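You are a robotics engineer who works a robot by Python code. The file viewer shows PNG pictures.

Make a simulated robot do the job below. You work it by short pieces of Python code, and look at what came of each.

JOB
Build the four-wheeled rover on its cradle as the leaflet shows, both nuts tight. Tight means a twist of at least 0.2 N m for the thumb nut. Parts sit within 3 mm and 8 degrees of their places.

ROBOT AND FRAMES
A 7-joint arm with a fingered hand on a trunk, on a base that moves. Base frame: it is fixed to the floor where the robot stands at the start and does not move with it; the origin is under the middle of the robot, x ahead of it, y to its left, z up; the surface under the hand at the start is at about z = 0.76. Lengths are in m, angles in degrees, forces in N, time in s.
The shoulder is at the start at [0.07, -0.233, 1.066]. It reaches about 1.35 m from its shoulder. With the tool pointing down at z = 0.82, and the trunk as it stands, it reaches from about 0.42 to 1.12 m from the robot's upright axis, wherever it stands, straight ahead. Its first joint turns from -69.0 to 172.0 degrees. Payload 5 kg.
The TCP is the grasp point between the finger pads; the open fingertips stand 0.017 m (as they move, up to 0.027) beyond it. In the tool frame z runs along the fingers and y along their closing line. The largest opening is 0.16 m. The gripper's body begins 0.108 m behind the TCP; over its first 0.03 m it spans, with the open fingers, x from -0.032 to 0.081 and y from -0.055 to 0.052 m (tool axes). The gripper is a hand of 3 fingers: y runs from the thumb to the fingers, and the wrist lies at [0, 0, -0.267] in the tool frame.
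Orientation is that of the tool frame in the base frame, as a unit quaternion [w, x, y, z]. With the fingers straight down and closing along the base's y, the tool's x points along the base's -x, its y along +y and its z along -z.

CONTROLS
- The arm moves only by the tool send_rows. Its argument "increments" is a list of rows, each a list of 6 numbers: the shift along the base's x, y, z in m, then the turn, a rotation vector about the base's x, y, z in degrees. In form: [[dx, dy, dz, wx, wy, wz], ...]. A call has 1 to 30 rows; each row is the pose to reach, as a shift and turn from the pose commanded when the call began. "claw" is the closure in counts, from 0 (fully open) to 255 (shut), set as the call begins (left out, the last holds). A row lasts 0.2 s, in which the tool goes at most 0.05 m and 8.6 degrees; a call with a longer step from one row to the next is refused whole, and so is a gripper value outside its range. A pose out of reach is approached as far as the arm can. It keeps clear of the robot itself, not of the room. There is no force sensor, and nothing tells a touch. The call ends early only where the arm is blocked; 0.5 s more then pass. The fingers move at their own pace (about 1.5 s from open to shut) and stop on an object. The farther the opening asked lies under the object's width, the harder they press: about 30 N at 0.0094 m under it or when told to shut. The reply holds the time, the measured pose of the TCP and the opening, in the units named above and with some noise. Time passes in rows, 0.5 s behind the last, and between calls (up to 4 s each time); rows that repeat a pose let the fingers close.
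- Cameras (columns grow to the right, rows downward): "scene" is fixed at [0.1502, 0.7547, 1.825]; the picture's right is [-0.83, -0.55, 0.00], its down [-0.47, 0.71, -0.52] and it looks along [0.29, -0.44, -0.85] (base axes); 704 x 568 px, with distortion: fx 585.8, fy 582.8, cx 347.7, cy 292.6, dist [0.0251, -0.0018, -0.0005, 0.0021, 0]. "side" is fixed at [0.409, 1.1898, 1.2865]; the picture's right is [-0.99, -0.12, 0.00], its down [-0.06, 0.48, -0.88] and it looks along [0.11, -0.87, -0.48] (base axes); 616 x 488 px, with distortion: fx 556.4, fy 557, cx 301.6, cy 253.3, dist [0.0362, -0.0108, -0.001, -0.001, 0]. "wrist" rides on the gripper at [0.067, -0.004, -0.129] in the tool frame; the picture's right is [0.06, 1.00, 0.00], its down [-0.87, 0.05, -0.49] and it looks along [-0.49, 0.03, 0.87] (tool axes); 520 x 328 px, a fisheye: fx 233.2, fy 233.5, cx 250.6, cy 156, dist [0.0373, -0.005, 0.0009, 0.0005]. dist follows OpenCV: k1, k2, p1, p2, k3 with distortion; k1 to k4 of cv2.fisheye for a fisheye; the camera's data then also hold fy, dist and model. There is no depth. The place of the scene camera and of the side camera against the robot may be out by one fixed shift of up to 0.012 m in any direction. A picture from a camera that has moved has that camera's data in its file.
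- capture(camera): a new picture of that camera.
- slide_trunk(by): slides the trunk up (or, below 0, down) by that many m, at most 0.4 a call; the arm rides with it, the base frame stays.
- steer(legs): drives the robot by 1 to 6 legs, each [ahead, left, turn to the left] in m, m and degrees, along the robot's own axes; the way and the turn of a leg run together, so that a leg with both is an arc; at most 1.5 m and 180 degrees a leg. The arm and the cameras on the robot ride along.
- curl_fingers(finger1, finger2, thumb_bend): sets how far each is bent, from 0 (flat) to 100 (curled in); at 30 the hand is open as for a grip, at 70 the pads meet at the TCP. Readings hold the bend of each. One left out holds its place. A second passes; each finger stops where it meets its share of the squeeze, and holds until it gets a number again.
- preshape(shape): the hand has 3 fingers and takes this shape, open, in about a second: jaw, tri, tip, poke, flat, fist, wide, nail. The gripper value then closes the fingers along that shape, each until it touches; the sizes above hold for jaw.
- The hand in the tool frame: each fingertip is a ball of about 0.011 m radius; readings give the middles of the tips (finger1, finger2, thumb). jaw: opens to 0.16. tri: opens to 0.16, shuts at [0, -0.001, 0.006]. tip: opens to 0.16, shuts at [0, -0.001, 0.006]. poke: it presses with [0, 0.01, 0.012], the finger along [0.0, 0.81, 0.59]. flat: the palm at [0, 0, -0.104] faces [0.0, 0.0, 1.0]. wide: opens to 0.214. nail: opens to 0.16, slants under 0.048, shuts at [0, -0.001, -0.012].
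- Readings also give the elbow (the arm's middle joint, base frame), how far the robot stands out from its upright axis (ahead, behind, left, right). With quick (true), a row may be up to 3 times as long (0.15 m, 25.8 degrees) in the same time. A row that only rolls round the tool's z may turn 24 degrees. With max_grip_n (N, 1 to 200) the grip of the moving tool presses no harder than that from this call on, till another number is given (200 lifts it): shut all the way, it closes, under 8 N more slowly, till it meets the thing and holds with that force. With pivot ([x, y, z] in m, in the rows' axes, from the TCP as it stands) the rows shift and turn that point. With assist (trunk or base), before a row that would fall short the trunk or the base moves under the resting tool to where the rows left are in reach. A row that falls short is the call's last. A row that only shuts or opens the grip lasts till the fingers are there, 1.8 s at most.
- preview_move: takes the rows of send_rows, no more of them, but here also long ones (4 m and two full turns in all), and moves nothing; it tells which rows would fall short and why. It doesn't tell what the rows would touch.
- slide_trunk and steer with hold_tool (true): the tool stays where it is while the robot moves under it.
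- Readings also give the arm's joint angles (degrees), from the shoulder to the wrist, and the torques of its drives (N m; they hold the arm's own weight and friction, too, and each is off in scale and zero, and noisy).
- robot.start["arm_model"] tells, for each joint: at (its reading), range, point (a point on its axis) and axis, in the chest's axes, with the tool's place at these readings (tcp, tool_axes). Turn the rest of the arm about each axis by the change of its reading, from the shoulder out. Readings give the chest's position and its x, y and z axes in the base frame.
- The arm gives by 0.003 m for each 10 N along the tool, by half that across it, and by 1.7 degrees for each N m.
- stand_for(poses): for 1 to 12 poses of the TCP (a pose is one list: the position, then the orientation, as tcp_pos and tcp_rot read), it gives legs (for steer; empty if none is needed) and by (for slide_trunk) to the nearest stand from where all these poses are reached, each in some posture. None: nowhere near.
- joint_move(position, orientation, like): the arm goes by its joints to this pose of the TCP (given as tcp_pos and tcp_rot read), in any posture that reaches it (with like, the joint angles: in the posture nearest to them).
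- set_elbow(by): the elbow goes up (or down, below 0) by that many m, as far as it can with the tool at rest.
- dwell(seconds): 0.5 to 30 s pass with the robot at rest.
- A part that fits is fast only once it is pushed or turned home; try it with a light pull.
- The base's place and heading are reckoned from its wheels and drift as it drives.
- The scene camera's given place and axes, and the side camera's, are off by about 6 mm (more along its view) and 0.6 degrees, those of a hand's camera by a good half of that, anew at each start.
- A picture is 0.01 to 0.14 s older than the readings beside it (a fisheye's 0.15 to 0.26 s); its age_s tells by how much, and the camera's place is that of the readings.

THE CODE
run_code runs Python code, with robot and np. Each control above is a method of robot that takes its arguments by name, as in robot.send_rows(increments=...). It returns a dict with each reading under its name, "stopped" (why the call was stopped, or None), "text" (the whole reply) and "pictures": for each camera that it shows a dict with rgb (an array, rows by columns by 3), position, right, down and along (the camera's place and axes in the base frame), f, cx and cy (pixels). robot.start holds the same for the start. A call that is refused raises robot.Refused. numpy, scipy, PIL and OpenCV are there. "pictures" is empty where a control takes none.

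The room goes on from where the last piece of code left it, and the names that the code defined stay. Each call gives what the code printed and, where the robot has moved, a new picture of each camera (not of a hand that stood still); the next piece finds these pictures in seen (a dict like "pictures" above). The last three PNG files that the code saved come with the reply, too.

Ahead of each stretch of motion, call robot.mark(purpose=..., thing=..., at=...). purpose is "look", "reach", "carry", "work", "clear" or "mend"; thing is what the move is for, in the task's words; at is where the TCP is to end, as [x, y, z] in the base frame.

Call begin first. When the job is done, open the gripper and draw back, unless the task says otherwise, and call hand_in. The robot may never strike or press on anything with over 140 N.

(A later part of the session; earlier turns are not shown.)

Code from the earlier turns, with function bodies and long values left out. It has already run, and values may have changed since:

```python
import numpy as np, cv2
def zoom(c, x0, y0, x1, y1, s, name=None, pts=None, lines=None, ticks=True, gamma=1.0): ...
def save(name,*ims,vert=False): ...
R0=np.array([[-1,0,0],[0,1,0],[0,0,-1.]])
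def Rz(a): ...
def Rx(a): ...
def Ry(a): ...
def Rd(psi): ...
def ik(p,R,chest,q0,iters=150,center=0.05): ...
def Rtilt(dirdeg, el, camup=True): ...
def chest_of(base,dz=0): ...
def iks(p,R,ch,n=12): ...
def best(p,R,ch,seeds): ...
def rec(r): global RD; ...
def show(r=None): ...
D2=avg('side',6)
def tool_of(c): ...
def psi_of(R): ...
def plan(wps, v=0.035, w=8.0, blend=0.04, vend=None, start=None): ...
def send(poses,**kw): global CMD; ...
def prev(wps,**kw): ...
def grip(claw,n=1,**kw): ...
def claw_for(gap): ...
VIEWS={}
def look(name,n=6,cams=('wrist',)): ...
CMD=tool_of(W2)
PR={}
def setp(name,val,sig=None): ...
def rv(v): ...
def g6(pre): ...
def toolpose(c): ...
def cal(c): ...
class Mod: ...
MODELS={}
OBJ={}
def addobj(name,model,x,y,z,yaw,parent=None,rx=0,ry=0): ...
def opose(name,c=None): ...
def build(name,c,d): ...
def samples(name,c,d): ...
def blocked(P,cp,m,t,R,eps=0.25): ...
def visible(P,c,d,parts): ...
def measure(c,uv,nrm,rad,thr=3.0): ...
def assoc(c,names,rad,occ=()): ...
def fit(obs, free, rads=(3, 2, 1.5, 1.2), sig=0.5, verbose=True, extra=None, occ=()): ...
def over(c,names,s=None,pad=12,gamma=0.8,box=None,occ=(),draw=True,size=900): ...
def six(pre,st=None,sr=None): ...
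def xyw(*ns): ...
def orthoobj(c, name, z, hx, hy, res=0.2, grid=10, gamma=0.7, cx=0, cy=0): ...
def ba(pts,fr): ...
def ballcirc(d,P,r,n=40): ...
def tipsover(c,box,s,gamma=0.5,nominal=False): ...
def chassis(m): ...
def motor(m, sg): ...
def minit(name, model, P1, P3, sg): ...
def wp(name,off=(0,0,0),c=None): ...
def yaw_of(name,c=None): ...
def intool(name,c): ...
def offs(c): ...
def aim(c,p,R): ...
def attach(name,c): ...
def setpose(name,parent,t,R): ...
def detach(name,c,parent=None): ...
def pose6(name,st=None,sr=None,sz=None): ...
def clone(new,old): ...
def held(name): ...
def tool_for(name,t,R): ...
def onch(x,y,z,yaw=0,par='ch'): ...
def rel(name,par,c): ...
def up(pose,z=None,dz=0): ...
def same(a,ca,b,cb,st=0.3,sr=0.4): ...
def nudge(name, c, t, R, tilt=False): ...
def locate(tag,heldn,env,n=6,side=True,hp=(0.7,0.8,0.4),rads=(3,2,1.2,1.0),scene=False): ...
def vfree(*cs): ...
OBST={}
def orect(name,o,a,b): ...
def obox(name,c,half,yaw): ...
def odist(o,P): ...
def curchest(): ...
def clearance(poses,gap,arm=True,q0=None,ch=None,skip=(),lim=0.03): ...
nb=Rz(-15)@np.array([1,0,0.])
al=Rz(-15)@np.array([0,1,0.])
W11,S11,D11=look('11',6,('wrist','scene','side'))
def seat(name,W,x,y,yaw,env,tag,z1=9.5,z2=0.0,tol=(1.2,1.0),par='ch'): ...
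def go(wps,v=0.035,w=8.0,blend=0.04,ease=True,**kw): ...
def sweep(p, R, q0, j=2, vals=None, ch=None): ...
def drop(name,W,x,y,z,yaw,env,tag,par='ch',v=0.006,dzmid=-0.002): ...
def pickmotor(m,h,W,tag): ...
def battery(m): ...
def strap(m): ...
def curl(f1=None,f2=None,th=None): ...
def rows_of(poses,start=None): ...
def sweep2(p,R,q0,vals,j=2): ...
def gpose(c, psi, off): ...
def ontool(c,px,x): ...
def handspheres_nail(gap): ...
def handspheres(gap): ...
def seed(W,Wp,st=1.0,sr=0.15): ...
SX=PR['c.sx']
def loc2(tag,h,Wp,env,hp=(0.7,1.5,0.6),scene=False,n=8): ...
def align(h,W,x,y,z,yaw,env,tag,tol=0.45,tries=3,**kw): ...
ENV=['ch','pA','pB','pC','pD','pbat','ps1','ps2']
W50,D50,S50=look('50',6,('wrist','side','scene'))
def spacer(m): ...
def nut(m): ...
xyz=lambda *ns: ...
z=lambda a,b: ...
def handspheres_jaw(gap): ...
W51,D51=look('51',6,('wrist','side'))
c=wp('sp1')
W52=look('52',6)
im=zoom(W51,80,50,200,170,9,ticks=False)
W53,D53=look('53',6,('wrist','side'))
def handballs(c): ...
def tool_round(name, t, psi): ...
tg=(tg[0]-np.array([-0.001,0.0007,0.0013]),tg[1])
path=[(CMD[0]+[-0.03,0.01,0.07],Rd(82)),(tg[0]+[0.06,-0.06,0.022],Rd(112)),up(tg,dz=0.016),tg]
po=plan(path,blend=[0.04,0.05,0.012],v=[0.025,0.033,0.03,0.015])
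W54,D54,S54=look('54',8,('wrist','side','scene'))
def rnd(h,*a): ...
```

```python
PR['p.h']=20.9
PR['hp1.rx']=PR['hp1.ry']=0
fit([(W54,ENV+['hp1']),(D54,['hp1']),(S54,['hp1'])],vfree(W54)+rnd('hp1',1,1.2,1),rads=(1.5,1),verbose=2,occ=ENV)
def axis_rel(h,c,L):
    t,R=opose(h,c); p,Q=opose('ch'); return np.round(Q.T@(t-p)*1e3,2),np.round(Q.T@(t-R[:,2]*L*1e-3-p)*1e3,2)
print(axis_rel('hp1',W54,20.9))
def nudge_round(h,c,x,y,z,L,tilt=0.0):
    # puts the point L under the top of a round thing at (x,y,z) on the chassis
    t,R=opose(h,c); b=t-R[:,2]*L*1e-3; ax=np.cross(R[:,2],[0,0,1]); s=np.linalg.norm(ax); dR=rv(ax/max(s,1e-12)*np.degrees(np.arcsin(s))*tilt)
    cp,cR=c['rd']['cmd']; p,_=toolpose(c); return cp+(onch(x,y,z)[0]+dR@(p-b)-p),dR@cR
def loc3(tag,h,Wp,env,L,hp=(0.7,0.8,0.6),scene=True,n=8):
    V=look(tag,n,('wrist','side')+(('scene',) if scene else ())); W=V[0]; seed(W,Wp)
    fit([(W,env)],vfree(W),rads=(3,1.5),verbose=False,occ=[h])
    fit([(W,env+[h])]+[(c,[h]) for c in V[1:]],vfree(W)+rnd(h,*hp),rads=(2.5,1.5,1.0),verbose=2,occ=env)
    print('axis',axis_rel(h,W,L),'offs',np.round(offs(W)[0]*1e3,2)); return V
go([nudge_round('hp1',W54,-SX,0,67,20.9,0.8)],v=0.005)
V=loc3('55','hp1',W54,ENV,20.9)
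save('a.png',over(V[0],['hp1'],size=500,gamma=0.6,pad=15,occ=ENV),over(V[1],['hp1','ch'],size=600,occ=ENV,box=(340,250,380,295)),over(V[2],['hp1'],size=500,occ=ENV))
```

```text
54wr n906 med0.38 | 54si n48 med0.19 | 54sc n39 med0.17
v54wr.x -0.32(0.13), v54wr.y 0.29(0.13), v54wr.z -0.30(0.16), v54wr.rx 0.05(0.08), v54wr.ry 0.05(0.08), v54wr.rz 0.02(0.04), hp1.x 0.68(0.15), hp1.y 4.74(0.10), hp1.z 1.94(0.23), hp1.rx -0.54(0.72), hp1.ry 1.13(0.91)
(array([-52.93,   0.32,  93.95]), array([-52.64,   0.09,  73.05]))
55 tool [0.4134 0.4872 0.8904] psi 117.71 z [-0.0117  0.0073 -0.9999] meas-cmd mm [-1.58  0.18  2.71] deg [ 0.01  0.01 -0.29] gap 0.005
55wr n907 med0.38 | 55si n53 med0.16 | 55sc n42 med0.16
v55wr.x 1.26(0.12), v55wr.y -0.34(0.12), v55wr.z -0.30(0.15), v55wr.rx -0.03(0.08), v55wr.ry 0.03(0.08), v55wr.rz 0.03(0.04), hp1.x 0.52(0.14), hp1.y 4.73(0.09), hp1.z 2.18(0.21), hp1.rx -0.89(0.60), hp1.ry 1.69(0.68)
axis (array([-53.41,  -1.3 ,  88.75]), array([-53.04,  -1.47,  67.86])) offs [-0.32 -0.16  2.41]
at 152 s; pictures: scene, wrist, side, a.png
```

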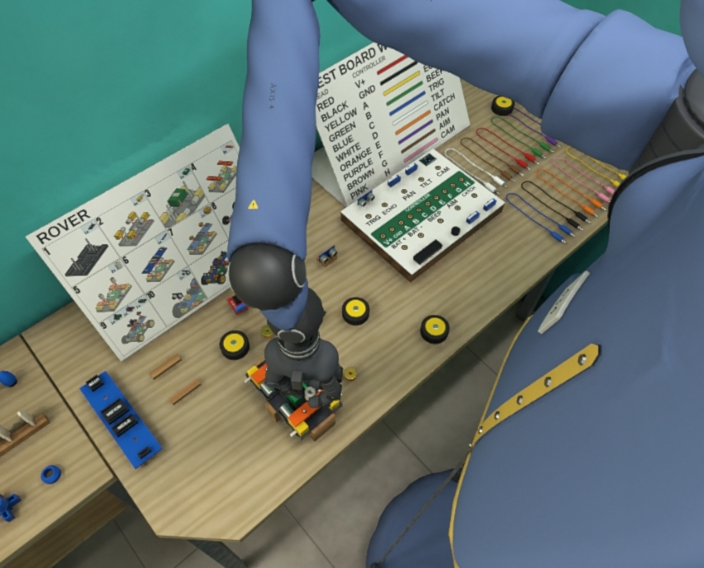

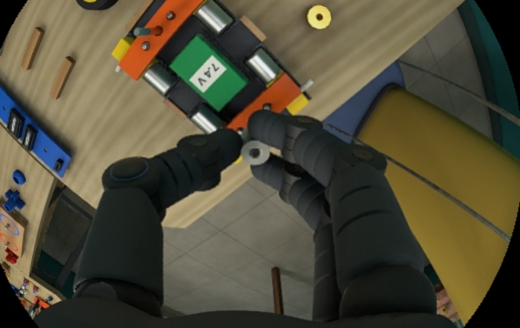

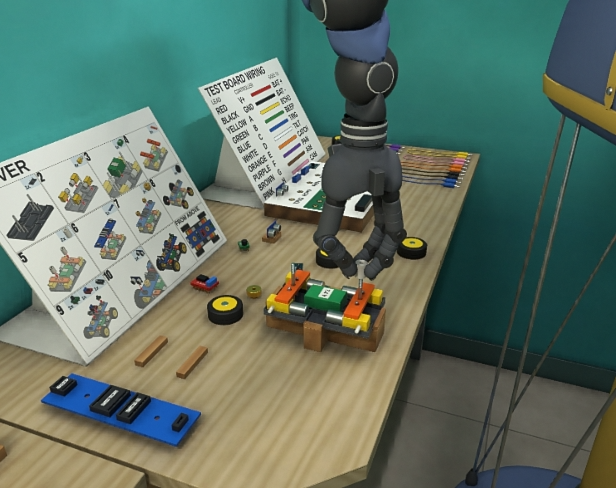

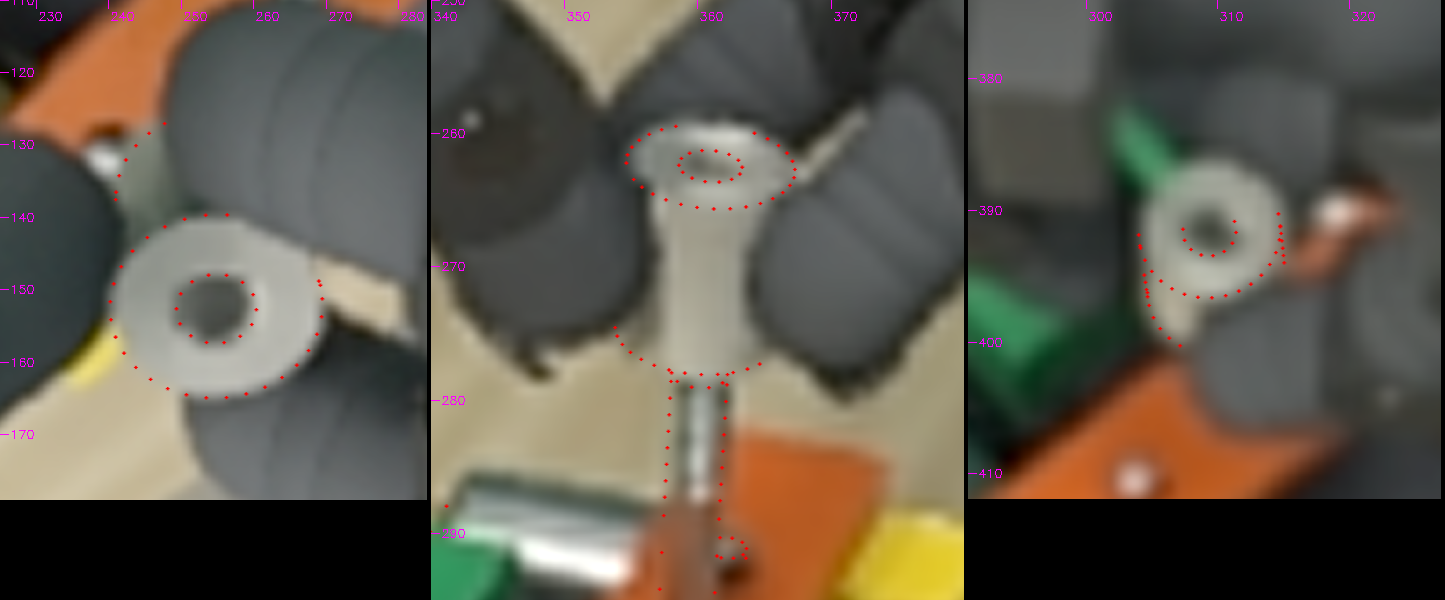

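```python
def chassis(m):
    g=lambda k:PR['c.'+k]; hx,hy,t,h=g('hx'),g('hy'),g('t'),g('h')
    m.solid(-hx,hx,-hy,hy,-g('pt'),0)
    def pocket(x0,x1,y0,y1,nx,ny):
        m.solid(x0-t,x0,y0-t,y1+t,0,h); m.solid(x1,x1+t,y0-t,y1+t,0,h); m.solid(x0-t,x1+t,y0-t,y0,0,h); m.solid(x0-t,x1+t,y1,y1+t,0,h)
        m.rect(x0,x1,y0,y1,h,nx//2,ny//2,0.3); m.rect(x0-t,x1+t,y0-t,y1+t,h,nx,ny,0.5)
    for sx in(1,-1):
        for sy in(1,-1):
            pocket(*sorted([sx*g('x0'),sx*(hx-t)]),*sorted([sy*g('y0'),sy*(hy-t)]),14,6)
            m.line((sx*15,sy*hy,-g('pt')),(sx*hx,sy*hy,-g('pt')),12); m.line((sx*hx,sy*27,-g('pt')),(sx*hx,sy*hy,-g('pt')),5); m.line((sx*hx,sy*hy,-g('pt')),(sx*hx,sy*hy,h),3)
            m.cyl((sx*g('sx'),sy*g('py'),0),2,g('pr'),0,g('ph')-1,n=5,nc=10,w=0.5,w0=0,w1=0.3)
        m.cyl((sx*g('sx'),0,0),2,g('sr'),0,g('th'),n=12,w0=0,w1=0); m.cyl((sx*g('sx'),0,0),2,g('sr'),g('th'),g('sh')-1,n=8,nc=10,w=1.5,w0=0,w1=0.3)
    pocket(-g('bx'),g('bx'),-g('by'),g('by'),8,6)
def cradle(m):
    k=lambda q:PR['k.'+q]; zb=PR['tz']-PR['cr.z']; pt=PR['c.pt']
    for s in(1,-1):
        m.box(s*k('ex'),s*(k('ex')+k('w')),-k('ey'),k('ey'),zb,k('h'),n=(3,12,6),wb=0.5)
        m.box(-k('sx'),k('sx'),s*k('sy'),s*(k('sy')+k('w')),zb,k('h'),n=(7,3,6),wb=0.5)
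    m.solid(-k('ex'),k('ex'),-k('ey'),k('ey'),zb,-pt); m.solid(-k('sx'),k('sx'),-k('sy'),k('sy'),zb,-pt)
MODELS['chassis']=chassis; MODELS['cradle']=cradle
clone('cr','ch'); OBJ['cr']['model']='cradle'; print([PR['ch.'+k] for k in('x','y','yaw')])
ENV=['cr','ch','pA','pB','pC','pD','pbat','ps1','ps2']
W55,D55,S55=V
PART=['pA','pB','pC','pD','pbat','ps1','ps2']
for n in PART: pose6(n,0.7,0.7)
fit([(W50,ENV+['n1']),(D50,ENV),(S50,ENV),(W54,ENV+['n2']),(W55,ENV+['n2']),(D55,ENV),(D53,ENV),(S51 if 'S51' in globals() else S55,ENV)],vfree(W50,W54,W55)+xyw('ch')+xyw(*PART),rads=(1.5,1,1),verbose=2,occ=[]);
```

```text
[462.2438637140793, 472.78406990042595, -14.781443648319106]
50wr n1018 med0.30 | 50si n984 med0.22 | 50sc n603 med0.27 | 54wr n878 med0.29 | 55wr n893 med0.32 | 55si n972 med0.22 | 53si n977 med0.21 | 55sc n645 med0.26
v50wr.x 0.06(0.10), v50wr.y 0.16(0.13), v50wr.z -1.64(0.18), v50wr.rx -0.03(0.08), v50wr.ry -0.07(0.07), v50wr.rz 0.02(0.04), v54wr.x -0.77(0.14), v54wr.y 0.15(0.14), v54wr.z -0.17(0.16), v54wr.rx 0.06(0.08), v54wr.ry -0.01(0.08), v54wr.rz 0.04(0.04), v55wr.x 0.80(0.13), v55wr.y -0.49(0.13), v55wr.z -0.22(0.15), v55wr.rx -0.01(0.07), v55wr.ry -0.04(0.08), v55wr.rz 0.04(0.04), ch.x 461.81(0.05), ch.y 472.62(0.06), ch.yaw -14.74(0.06), pA.x 47.98(0.09), pA.y 36.14(0.13), pA.yaw 0.26(0.26), pB.x -47.09(0.09), pB.y -36.24(0.11), pB.yaw -180.49(0.20), pC.x 48.25(0.11), pC.y -36.36(0.12), pC.yaw -0.36(0.27), pD.x -47.24(0.10), pD.y 36.07(0.14), pD.yaw -180.78(0.28), pbat.x -0.06(0.08), pbat.y 0.11(0.08), pbat.yaw -0.16(0.17), ps1.x 54.11(0.07), ps1.y -0.29(0.10), ps1.yaw 89.78(0.11), ps2.x -53.79(0.07), ps2.y -0.65(0.10), ps2.yaw 89.99(0.11)
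at 152 s; pictures: none, as the robot has not moved
```

```python
print([c['name'] for c in V], ENV)
W=V[0]
fit([(W,ENV+['hp1'])]+[(c,['hp1']) for c in V[1:]],vfree(W)+rnd('hp1',0.7,0.8,0.6),rads=(2.5,1.5,1.0),verbose=2,occ=ENV)
print(axis_rel('hp1',W,20.9), np.round(offs(W)[0]*1e3,2))
save('a.png',over(W,['hp1','ch'],occ=ENV,size=1000))
save('b.png',over(V[1],['hp1','ch'],occ=ENV,size=700),over(V[2],['hp1','ch'],occ=ENV,size=700))
```

```text
['55wr', '55si', '55sc'] ['cr', 'ch', 'pA', 'pB', 'pC', 'pD', 'pbat', 'ps1', 'ps2']
55wr n840 med0.32 | 55si n50 med0.16 | 55sc n39 med0.14
v55wr.x 0.86(0.11), v55wr.y -0.45(0.12), v55wr.z -0.16(0.15), v55wr.rx -0.04(0.08), v55wr.ry -0.00(0.08), v55wr.rz 0.04(0.04), hp1.x 0.53(0.14), hp1.y 4.67(0.09), hp1.z 2.16(0.21), hp1.rx -1.20(0.61), hp1.ry 2.12(0.67)
(array([-53.35,  -1.16,  88.87]), array([-52.77,  -1.36,  67.98])) [-0.71 -0.27  2.55]
at 152 s; pictures: a.png, b.png
```

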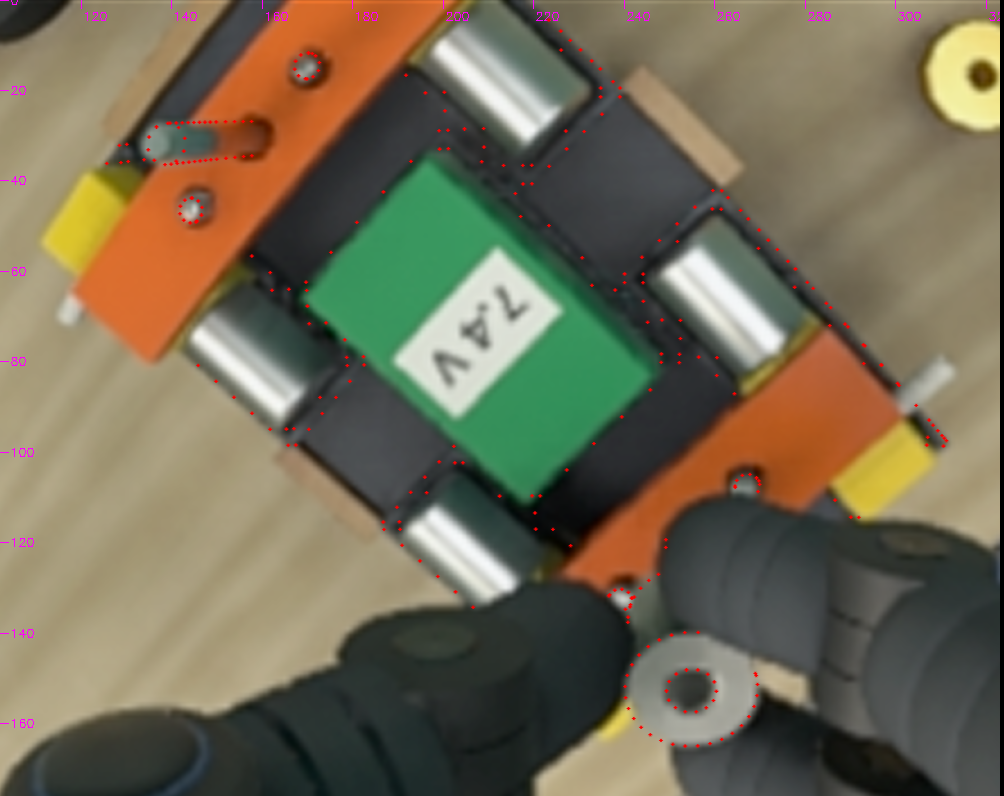

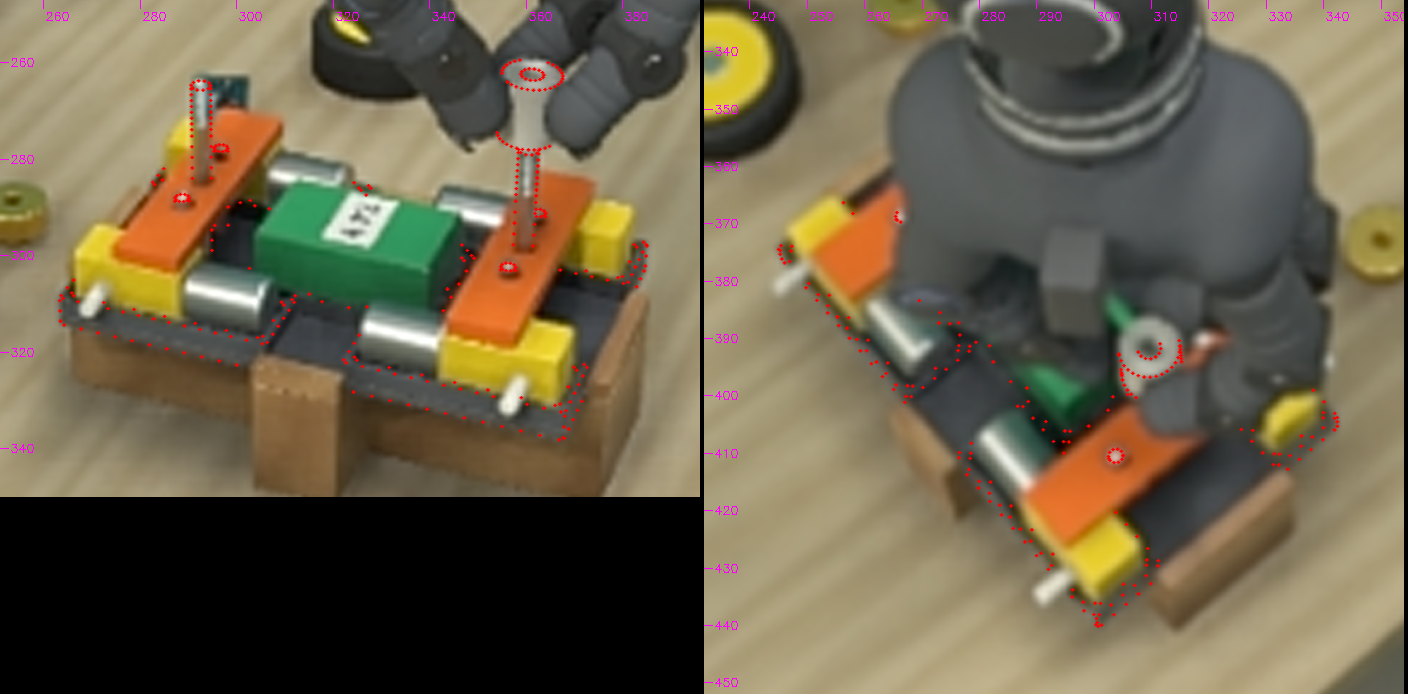

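```python
SX=PR['c.sx']
PR['hp1.rx']=-0.9; PR['hp1.ry']=1.6
go([nudge_round('hp1',W,-SX,0,66.3,20.9)],v=0.005)
V=loc3('56','hp1',W,ENV,20.9); W=V[0]
save('a.png',over(W,['hp1','ch'],occ=ENV,size=800),over(V[1],['hp1'],occ=ENV,size=600,pad=25))
```

```text
56 tool [0.4142 0.4888 0.889 ] psi 117.71 z [-0.0119  0.0078 -0.9999] meas-cmd mm [-0.32  0.29  2.93] deg [ 0.04  0.03 -0.29] gap 0.005
56wr n804 med0.33 | 56si n50 med0.16 | 56sc n42 med0.20
v56wr.x -0.09(0.11), v56wr.y -1.08(0.11), v56wr.z 0.10(0.15), v56wr.rx -0.06(0.08), v56wr.ry 0.02(0.08), v56wr.rz 0.01(0.04), hp1.x 0.82(0.14), hp1.y 4.58(0.10), hp1.z 1.62(0.21), hp1.rx -0.94(0.64), hp1.ry 1.82(0.67)
axis (array([-53.9 ,  -0.01,  87.14]), array([-53.48,  -0.19,  66.24])) offs [-0.4  -0.79  3.03]
at 153 s; pictures: scene, wrist, side, a.png
```

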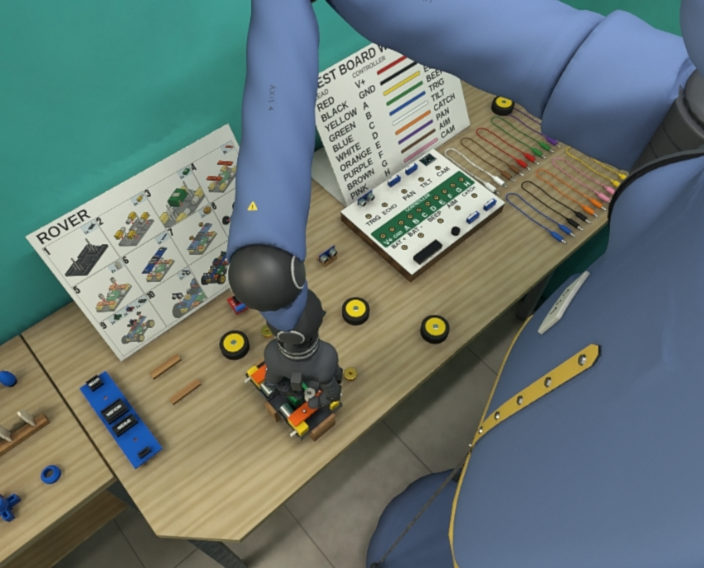

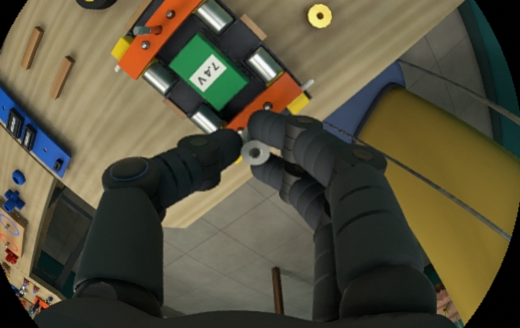

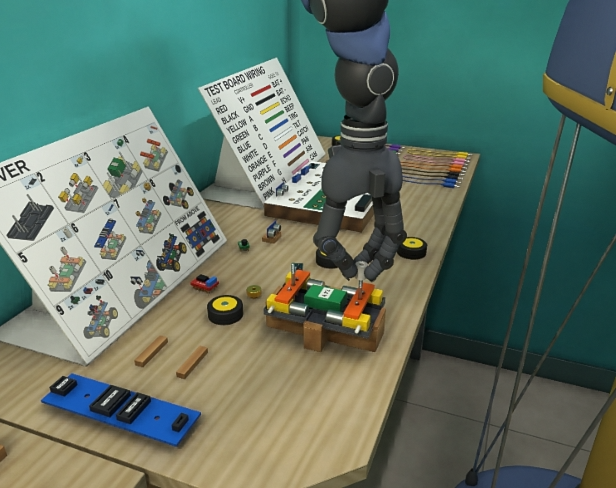

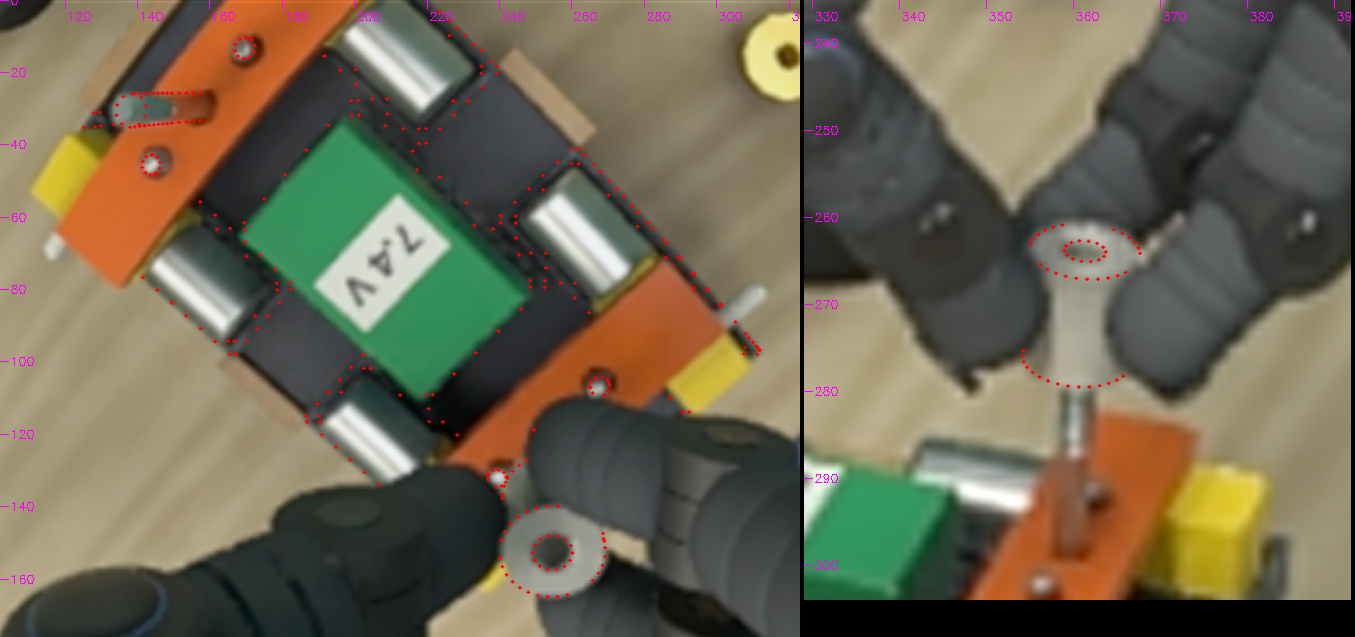

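```python
t=nudge_round('hp1',W,-SX,0,56,20.9)
go([t],v=0.004)
V=loc3('57','hp1',W,ENV,20.9); W=V[0]
save('a.png',over(W,['hp1','ch'],occ=ENV,size=800),over(V[1],['hp1'],occ=ENV,size=600,pad=25))
```

```text
57 tool [0.4134 0.489  0.8764] psi 117.80 z [-0.0123  0.0054 -0.9999] meas-cmd mm [-0.78  0.14  0.54] deg [-0.1   0.05 -0.2 ] gap 0.005
57wr n764 med0.34 | 57si n50 med0.25 | 57sc n39 med0.17
v57wr.x -0.17(0.10), v57wr.y -0.26(0.10), v57wr.z 2.56(0.14), v57wr.rx 0.07(0.08), v57wr.ry 0.07(0.08), v57wr.rz -0.11(0.04), hp1.x 1.00(0.14), hp1.y 4.63(0.10), hp1.z 1.36(0.22), hp1.rx -1.16(0.65), hp1.ry 2.16(0.68)
axis (array([-55.11,   0.8 ,  76.72]), array([-54.57,   0.56,  55.83])) offs [-0.95 -0.12  3.1 ]
at 154 s; pictures: scene, wrist, side, a.png
```

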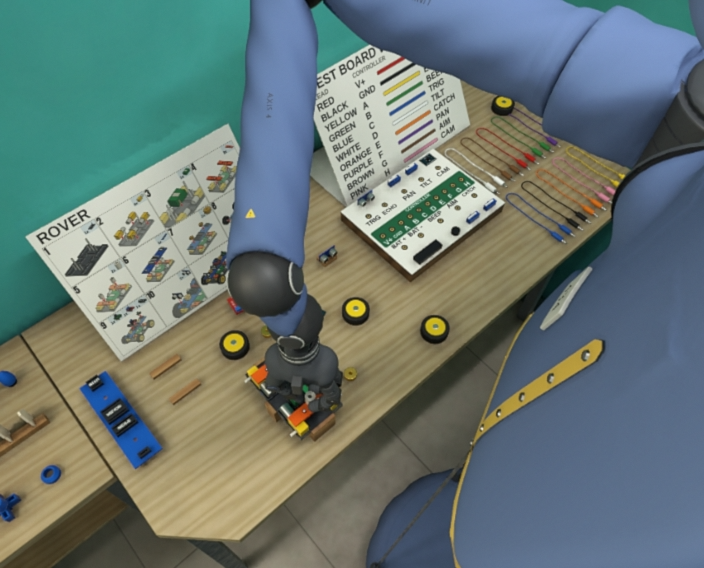

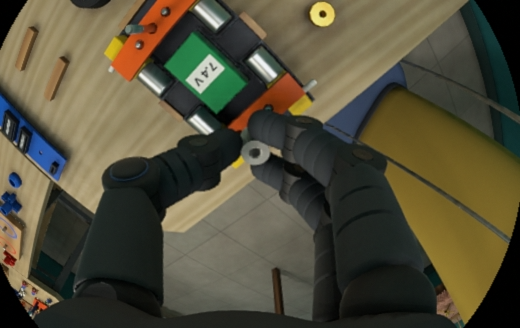

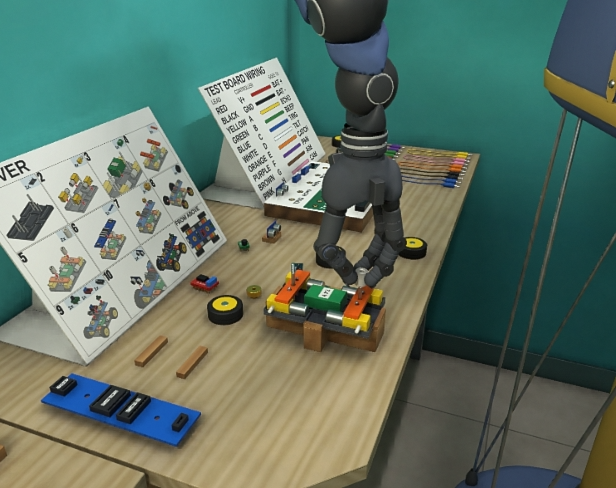

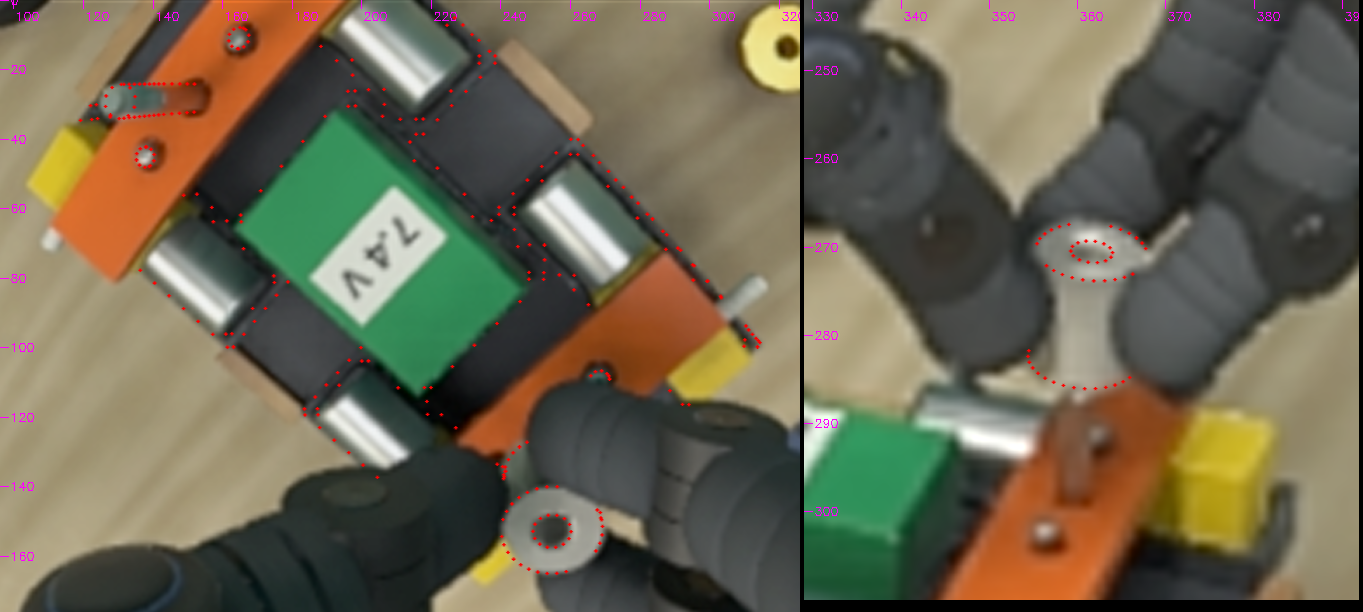

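```python
go([nudge_round('hp1',W,-SX,0,32.8,20.9)],v=0.01)
robot.mark(purpose='clear',thing='first spacer',at=[float(x) for x in CMD[0]+[0,0,0.05]])
grip(claw_for(0.021),n=2)
V=look('58',6,('wrist','side')); W=V[0]; seed(W,VIEWS['57wr'])
fit([(W,ENV)],vfree(W),rads=(3,1.5),verbose=False)
addobj('pp1','spacer',-SX,0,48.9,0,'ch')
save('a.png',over(W,['pp1'],occ=ENV,size=600,pad=25),over(V[1],['pp1'],occ=ENV,size=600,pad=25))
show()
print(nb,al,OBST.keys())
```

```text
58 tool [0.4124 0.4883 0.8549] psi 117.77 z [-0.0117  0.0058 -0.9999] meas-cmd mm [-2.43  0.25  2.07] deg [-0.07  0.01 -0.24] gap 0.021
t 156.4 stop None p [0.4127 0.487  0.8549] psi 117.74 z [-0.0113  0.0045 -0.9999] gap 0.021 q [87.9, 16.5, -119.3, 128.5, -66.7, -19.6, -1.4] 
  tau [45.44, 0.69, 12.09, 4.41, -0.21, -0.21, -0.26] tips [[0.0142, 0.0209, 0.0067], [-0.0147, 0.021, 0.0056], [-0.001, -0.0213, 0.0038]] base [-0.0282, 0.4374, 7.7] chest [-0.0227, 0.4307, 1.4205]
[ 0.9659 -0.2588  0.    ] [0.2588 0.9659 0.    ] dict_keys(['leaf', 'leafbase', 'test', 'testbase', 'board', 'wall', 'wallR', 'rib'])
at 156 s; pictures: scene, wrist, side, a.png
```

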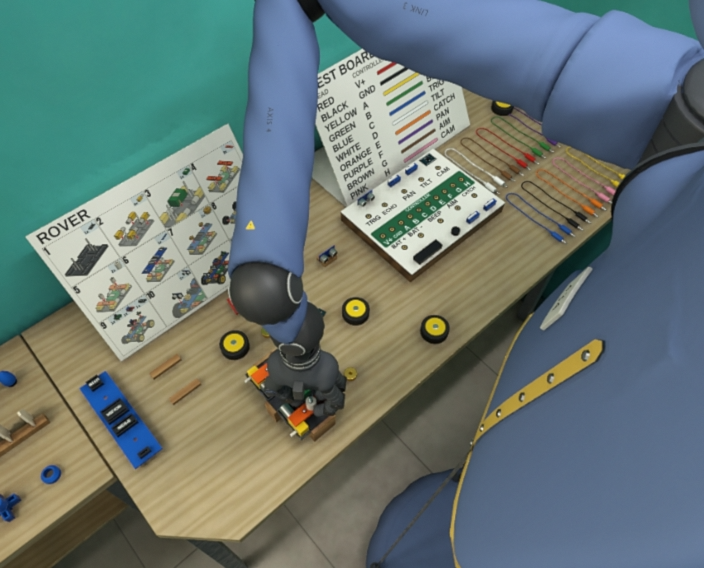

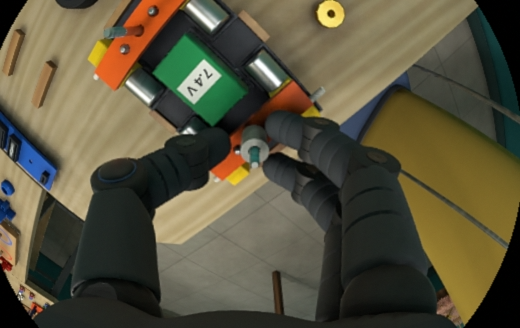

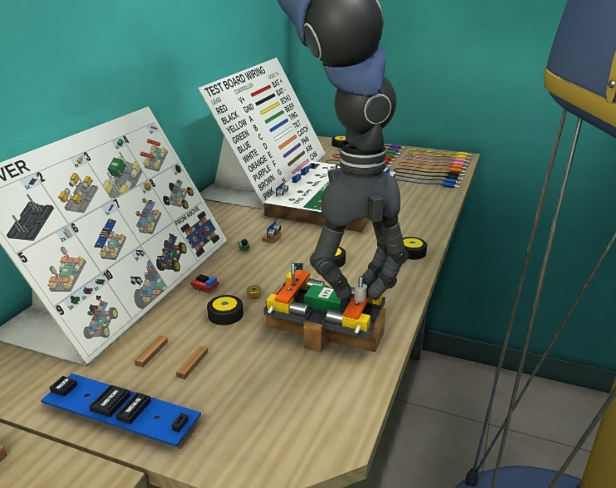

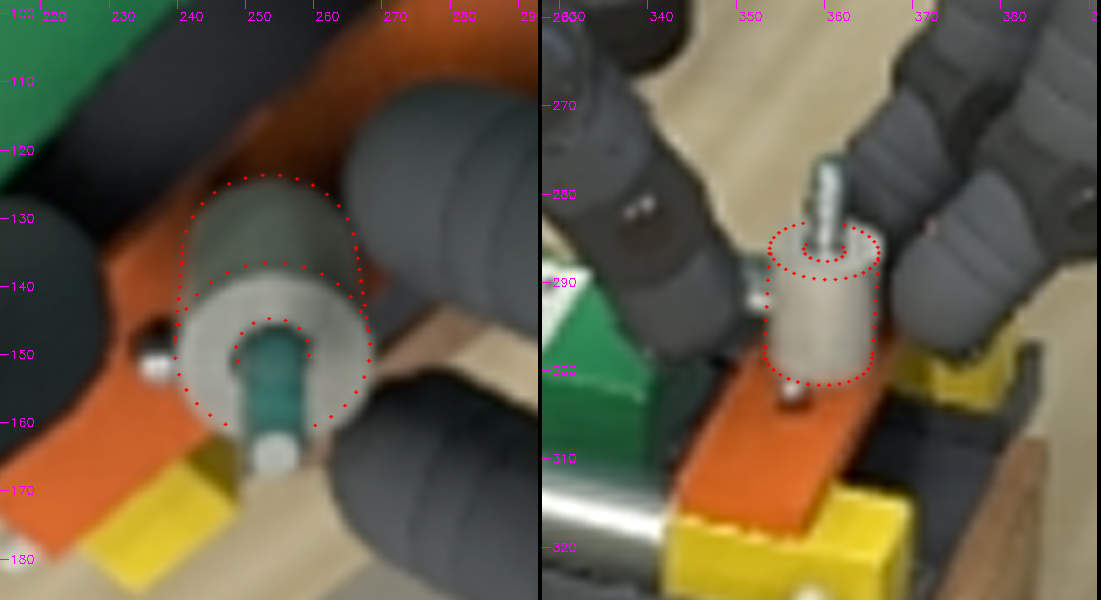

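```python
fit([(W,ENV+['pp1']),(V[1],['pp1'])],vfree(W)+xyz('pp1'),rads=(2.5,1.5,1.0),occ=ENV)
ENV=ENV+['pp1']
print(OBST)
for c in ['11wr','2sc','2si','0si','0sc']:
    print(c, c in VIEWS)
print(list(VIEWS.keys()))
save('a.png',over(W11,['sp2'],pad=60,size=700),over(D2,['sp2'],pad=50,size=600))
c0=np.array([PR['sp2.x'],PR['sp2.y'],PR['tz']+15.5])*1e-3
for psi in (0,10,20,30):
  for ry,rx in ((-7,5),(-10,5),(-8,0),(-12,0),(-5,5)):
    R=Rz(psi)@Ry(ry)@Rx(rx)@R0
    p=c0-R@np.array([0.0003,0.00365,0.006])
    print(psi,ry,rx,end=' ')
    q,e,m=ik(p,R,curchest(),[50,30,-110,90,-70,-20,30])
    clearance([(p,R),(p-R[:,2]*0.05,R)],0.021,q0=q)
```

```text
58wr n806 med0.33 | 58si n69 med0.17
pp1.x -54.35(0.12), pp1.y 0.22(0.12), pp1.z 50.23(0.23)
{'leaf': ('r', array([0.6857, 0.1966, 0.7652]), array([ 0.1085,  0.4054, -0.0019]), array([ 0.1458, -0.0397,  0.2587])), 'leafbase': ('r', array([0.6857, 0.1966, 0.762 ]), array([0.1085, 0.4054, 0.    ]), array([ 0.1806, -0.0484,  0.    ])), 'test': ('r', array([0.64  , 0.0228, 0.763 ]), array([-0.1087, -0.4057,  0.    ]), array([ 0.1448, -0.0392,  0.2599])), 'testbase': ('r', array([0.64  , 0.0228, 0.763 ]), array([-0.1087, -0.4057,  0.    ]), array([ 0.1806, -0.0484,  0.    ])), 'board': ('b', array([ 0.4877, -0.0489,  0.776 ]), array([0.11 , 0.145, 0.02 ]), array([[ 0.9659,  0.2588,  0.    ],
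       [-0.2588,  0.9659, -0.    ],
       [-0.    ,  0.    ,  1.    ]])), 'wall': ('b', array([ 0.8838, -0.2368,  1.    ]), array([0.1, 2. , 1. ]), array([[ 0.9659,  0.2588,  0.    ],
       [-0.2588,  0.9659, -0.    ],
       [-0.    ,  0.    ,  1.    ]])), 'wallR': ('b', array([ 0.1367, -0.5859,  1.    ]), array([2. , 0.1, 1. ]), array([[ 0.9659,  0.2588,  0.    ],
       [-0.2588,  0.9659, -0.    ],
       [-0.    ,  0.    ,  1.    ]])), 'rib': ('r', array([0.7789, 0.2545, 0.7652]), array([ 0.0918, -0.0246,  0.    ]), array([0.  , 0.  , 0.13]))}
11wr True
2sc True
2si True
0si True
0sc True
['0sc', '0si', '2wr', '2sc', '2si', '0wr', '3wr', '3sc', '3si', '4wr', '4sc', '4si', '5wr', '6wr', '6si', '7wr', '7si', '8wr', '8si', '9wr', '9si', '10wr', '10si', '11wr', '11sc', '11si', '12wr', '13wr', '13si', '14awr', '14asi', '15wr', '15si', '16wr', '16si', '17wr', '17si', '18wr', '19wr', '19si', '20wr', '20si', '21wr', '21si', '22wr', '23wr', '23si', '24wr', '24si', '25wr', '26wr', '26si', '26sc', '27wr', '27sc', '27si', '28wr', '29wr', '29si', '30wr', '30si', '31wr', '31si', '32wr', '32si', '32sc', '33wr', '33si', '34wr', '34si', '35wr', '35si', '36wr', '36si', '37wr', '37si', '37sc', '38wr', '38si', '39wr', '39si', '40wr', '40si', '41wr', '41si', '42wr', '42si', '43wr', '43si', '43sc', '44wr', '45wr', '45si', '46wr', '46si', '47awr', '47asi', '48wr', '48si', '49wr', '49si', '50wr', '50si', '50sc', '51wr', '51si', '52wr', '53wr', '53si', '54wr', '54si', '54sc', '55wr', '55si', '55sc', '56wr', '56si', '56sc', '57wr', '57si', '57sc', '58wr', '58si']
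0 -7 5 {'leaf': (np.float64(11.9), 1, 40), 'leafbase': (np.float64(14.1), 0, 12), 'wall': (np.float64(14.7), 0, 42)} rows 2 ik err 0.0000 margin (np.float64(19.1), 1, array([ 71.,  56., -90.,  89., -65., -11.,  38.])) q end [ 71.  56. -90.  89. -65. -11.  38.]
0 -10 5 {'leaf': (np.float64(13.1), 1, 40), 'leafbase': (np.float64(14.7), 0, 12), 'wall': (np.float64(21.5), 0, 42)} rows 2 ik err 0.0000 margin (np.float64(20.6), 1, array([ 68.,  58., -87.,  92., -63., -14.,  37.])) q end [ 68.  58. -87.  92. -63. -14.  37.]
0 -8 0 {'leaf': (np.float64(-3.9), 1, 40), 'leafbase': (np.float64(13.3), 0, 12), 'wall': (np.float64(20.0), 0, 42)} rows 2 ik err 0.0000 margin (np.float64(16.9), 1, array([ 73.,  54., -93.,  91., -67., -15.,  42.])) q end [ 73.  54. -93.  91. -67. -15.  42.]
0 -12 0 {'leaf': (np.float64(-1.1), 1, 40), 'leafbase': (np.float64(14.0), 0, 12), 'wall': (np.float64(29.1), 0, 42)} rows 2 ik err 0.0000 margin (np.float64(18.6), 1, array([ 69.,  56., -89.,  94., -65., -21.,  41.])) q end [ 69.  56. -89.  94. -65. -21.  41.]
0 -5 5 {'leaf': (np.float64(11.1), 1, 41), 'leafbase': (np.float64(13.8), 0, 12), 'wall': (np.float64(10.2), 0, 42)} rows 2 ik err 0.0000 margin (np.float64(17.9), 1, array([ 73.,  55., -92.,  88., -66.,  -8.,  38.])) q end [ 73.  55. -92.  88. -66.  -8.  38.]
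10 -7 5 {'leaf': (np.float64(15.7), 1, 40), 'leafbase': (np.float64(13.1), 0, 12), 'wall': (np.float64(13.4), 0, 42)} rows 2 ik err 0.0000 margin (np.float64(19.2), 1, array([ 72.,  56., -91.,  88., -65.,  -9.,  27.])) q end [ 72.  56. -91.  88. -65.  -9.  27.]
10 -10 5 {'leaf': (np.float64(17.0), 1, 6), 'leafbase': (np.float64(13.7), 0, 12), 'wall': (np.float64(19.7), 0, 42)} rows 2 ik err 0.0000 margin (np.float64(21.0), 1, array([ 69.,  58., -87.,  91., -63., -12.,  27.])) q end [ 69.  58. -87.  91. -63. -12.  27.]
10 -8 0 {'leaf': (np.float64(1.0), 1, 40), 'leafbase': (np.float64(12.2), 0, 12), 'wall': (np.float64(20.4), 0, 42)} rows 2 ik err 0.0000 margin (np.float64(17.6), 1, array([ 72.,  55., -92.,  91., -66., -14.,  31.])) q end [ 72.  55. -92.  91. -66. -14.  31.]
10 -12 0 {'leaf': (np.float64(6.1), 1, 40), 'leafbase': (np.float64(12.9), 0, 12), 'wall': (np.float64(27.9), 0, 30)} rows 2 ik err 0.0000 margin (np.float64(20.0), 1, array([ 69.,  57., -88.,  94., -64., -19.,  30.])) q end [ 69.  57. -88.  94. -64. -19.  30.]
10 -5 5 {'leaf': (np.float64(14.0), 1, 41), 'leafbase': (np.float64(12.7), 0, 12), 'wall': (np.float64(5.7), 0, 49)} rows 2 ik err 0.0000 margin (np.float64(18.1), 1, array([ 73.,  55., -93.,  87., -66.,  -6.,  28.])) q end [ 73.  55. -93.  87. -66.  -6.  28.]
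20 -7 5 {'leaf': (np.float64(19.4), 1, 40), 'leafbase': (np.float64(12.6), 0, 12), 'wall': (np.float64(8.0), 0, 49)} rows 2 ik err 0.0000 margin (np.float64(19.1), 1, array([ 72.,  56., -91.,  87., -65.,  -6.,  17.])) q end [ 72.  56. -91.  87. -65.  -6.  17.]
20 -10 5 {'leaf': (np.float64(20.9), 1, 6), 'leafbase': (np.float64(13.2), 0, 12), 'wall': (np.float64(13.0), 0, 30)} rows 2 ik err 0.0000 margin (np.float64(21.1), 1, array([ 69.,  58., -88.,  89., -63.,  -9.,  16.])) q end [ 69.  58. -88.  89. -63.  -9.  16.]
20 -8 0 {'leaf': (np.float64(6.1), 1, 40), 'leafbase': (np.float64(11.6), 0, 12), 'wall': (np.float64(14.9), 0, 30)} rows 2 ik err 0.0000 margin (np.float64(18.1), 1, array([ 72.,  55., -92.,  90., -66., -13.,  20.])) q end [ 72.  55. -92.  90. -66. -13.  20.]
20 -12 0 {'leaf': (np.float64(12.5), 0, 41), 'leafbase': (np.float64(12.4), 0, 12), 'wall': (np.float64(18.5), 0, 30)} rows 2 ik err 0.0000 margin (np.float64(21.0), 1, array([ 68.,  58., -87.,  93., -63., -16.,  18.])) q end [ 68.  58. -87.  93. -63. -16.  18.]
20 -5 5 {'leaf': (np.float64(16.7), 1, 41), 'leafbase': (np.float64(12.2), 0, 12), 'wall': (np.float64(-0.1), 0, 49)} rows 2 ik err 0.0000 margin (np.float64(17.9), 1, array([ 74.,  54., -94.,  85., -66.,  -5.,  17.])) q end [ 74.  54. -94.  85. -66.  -5.  17.]
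30 -7 5 {'leaf': (np.float64(22.8), 1, 40), 'leafbase': (np.float64(12.5), 0, 12), 'wall': (np.float64(1.1), 0, 49)} rows 2 ik err 0.0000 margin (np.float64(18.8), 1, array([ 73.,  55., -92.,  86., -65.,  -4.,   6.])) q end [ 73.  55. -92.  86. -65.  -4.   6.]
30 -10 5 {'leaf': (np.float64(24.8), 1, 20), 'leafbase': (np.float64(13.2), 0, 12), 'test': (np.float64(28.1), 1, 43), 'wall': (np.float64(3.8), 0, 30)} rows 2 ik err 0.0000 margin (np.float64(20.9), 1, array([ 70.,  57., -89.,  88., -63.,  -6.,   5.])) q end [ 70.  57. -89.  88. -63.  -6.   5.]
30 -8 0 {'leaf': (np.float64(11.3), 1, 40), 'leafbase': (np.float64(11.6), 0, 12), 'wall': (np.float64(6.7), 0, 30)} rows 2 ik err 0.0000 margin (np.float64(18.5), 1, array([ 72.,  55., -91.,  89., -66., -11.,   9.])) q end [ 72.  55. -91.  89. -66. -11.   9.]
30 -12 0 {'leaf': (np.float64(15.4), 1, 21), 'leafbase': (np.float64(12.4), 0, 12), 'wall': (np.float64(9.8), 0, 30)} rows 2 ik err 0.0000 margin (np.float64(21.7), 1, array([ 68.,  58., -87.,  92., -62., -14.,   7.])) q end [ 68.  58. -87.  92. -62. -14.   7.]
30 -5 5 {'leaf': (np.float64(19.1), 1, 41), 'leafbase': (np.float64(12.1), 0, 12), 'wall': (np.float64(-6.2), 0, 49)} rows 2 ik err 0.0000 margin (np.float64(17.5), 1, array([ 75.,  54., -95.,  84., -66.,  -3.,   7.])) q end [ 75.  54. -95.  84. -66.  -3.   7.]
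at 156 s; pictures: a.png
```

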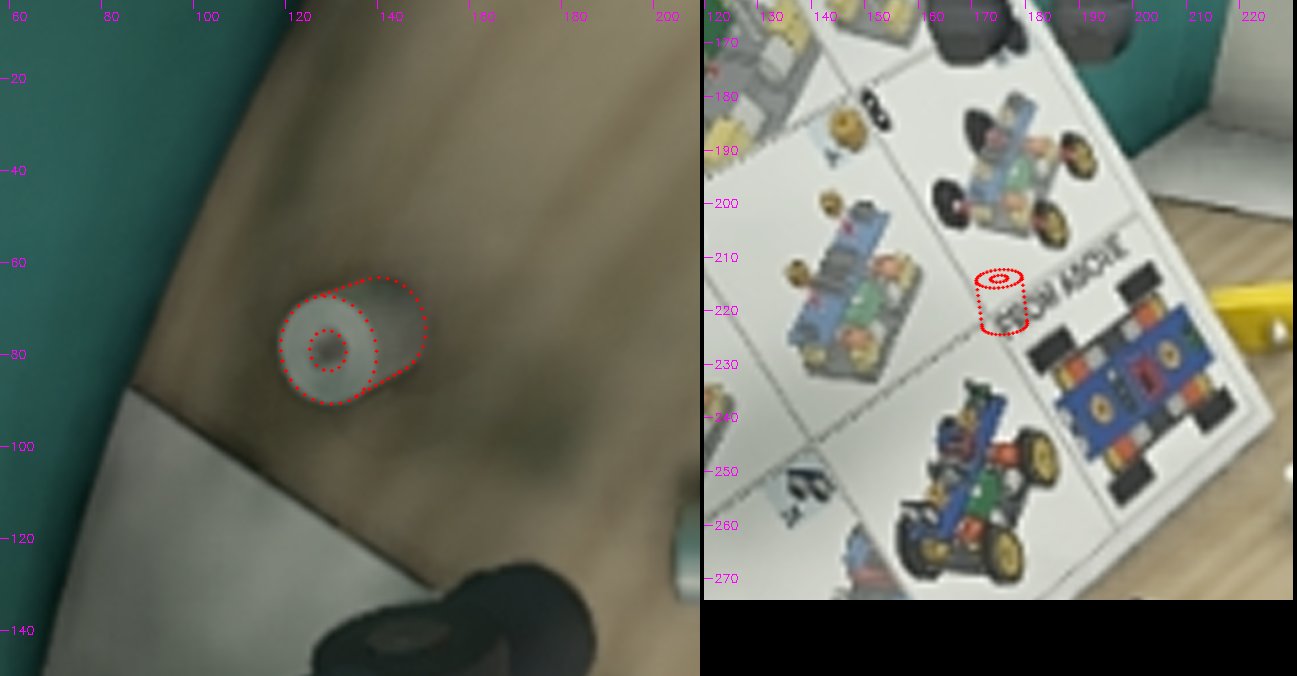

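```python
Rg=Rz(10)@Ry(-10)@Rx(5)@R0
c0=np.array([PR['sp2.x'],PR['sp2.y'],PR['tz']+15.5])*1e-3
pg=c0-Rg@np.array([0.0003,0.00365,0.006])
pre=(pg-Rg[:,2]*0.032,Rg)
wps=[up(CMD,0.915),(np.array([0.62,0.19,0.915]),Rz(25)@Ry(-4)@Rx(3)@R0),(np.array([0.745,0.135,0.875]),Rg),pre]
po=plan(wps,v=0.045,blend=[0.015,0.08,0.05])
clearance(po,0.021,lim=0.06)
print(prev(wps,v=0.045,blend=[0.015,0.08,0.05]))
print(np.round([p for p,R in po[:8]],4))
```

```text
{'leaf': (np.float64(-8.8), 17, 16), 'leafbase': (np.float64(42.4), 22, 12), 'test': (np.float64(52.8), 19, 37), 'wall': (np.float64(23.6), 22, 42)} rows 23 ik err 0.0000 margin (np.float64(11.7), 3, array([  93.,   24., -117.,  132.,  -67.,  -15.,    6.])) q end [  76.   57. -100.   90.  -56.   -8.   29.]
every row is in reach
fingertips at the last pose, as now bent (base frame): [[0.796, 0.129, 0.807], [0.825, 0.134, 0.814], [0.818, 0.089, 0.809]]
[[0.4148 0.4881 0.8654]
 [0.4148 0.4881 0.8956]
 [0.4238 0.475  0.915 ]
 [0.4413 0.4496 0.915 ]
 [0.4588 0.4242 0.915 ]
 [0.4763 0.3987 0.915 ]
 [0.4938 0.3733 0.915 ]
 [0.5113 0.3479 0.915 ]]
at 156 s; pictures: scene, wrist, side
```

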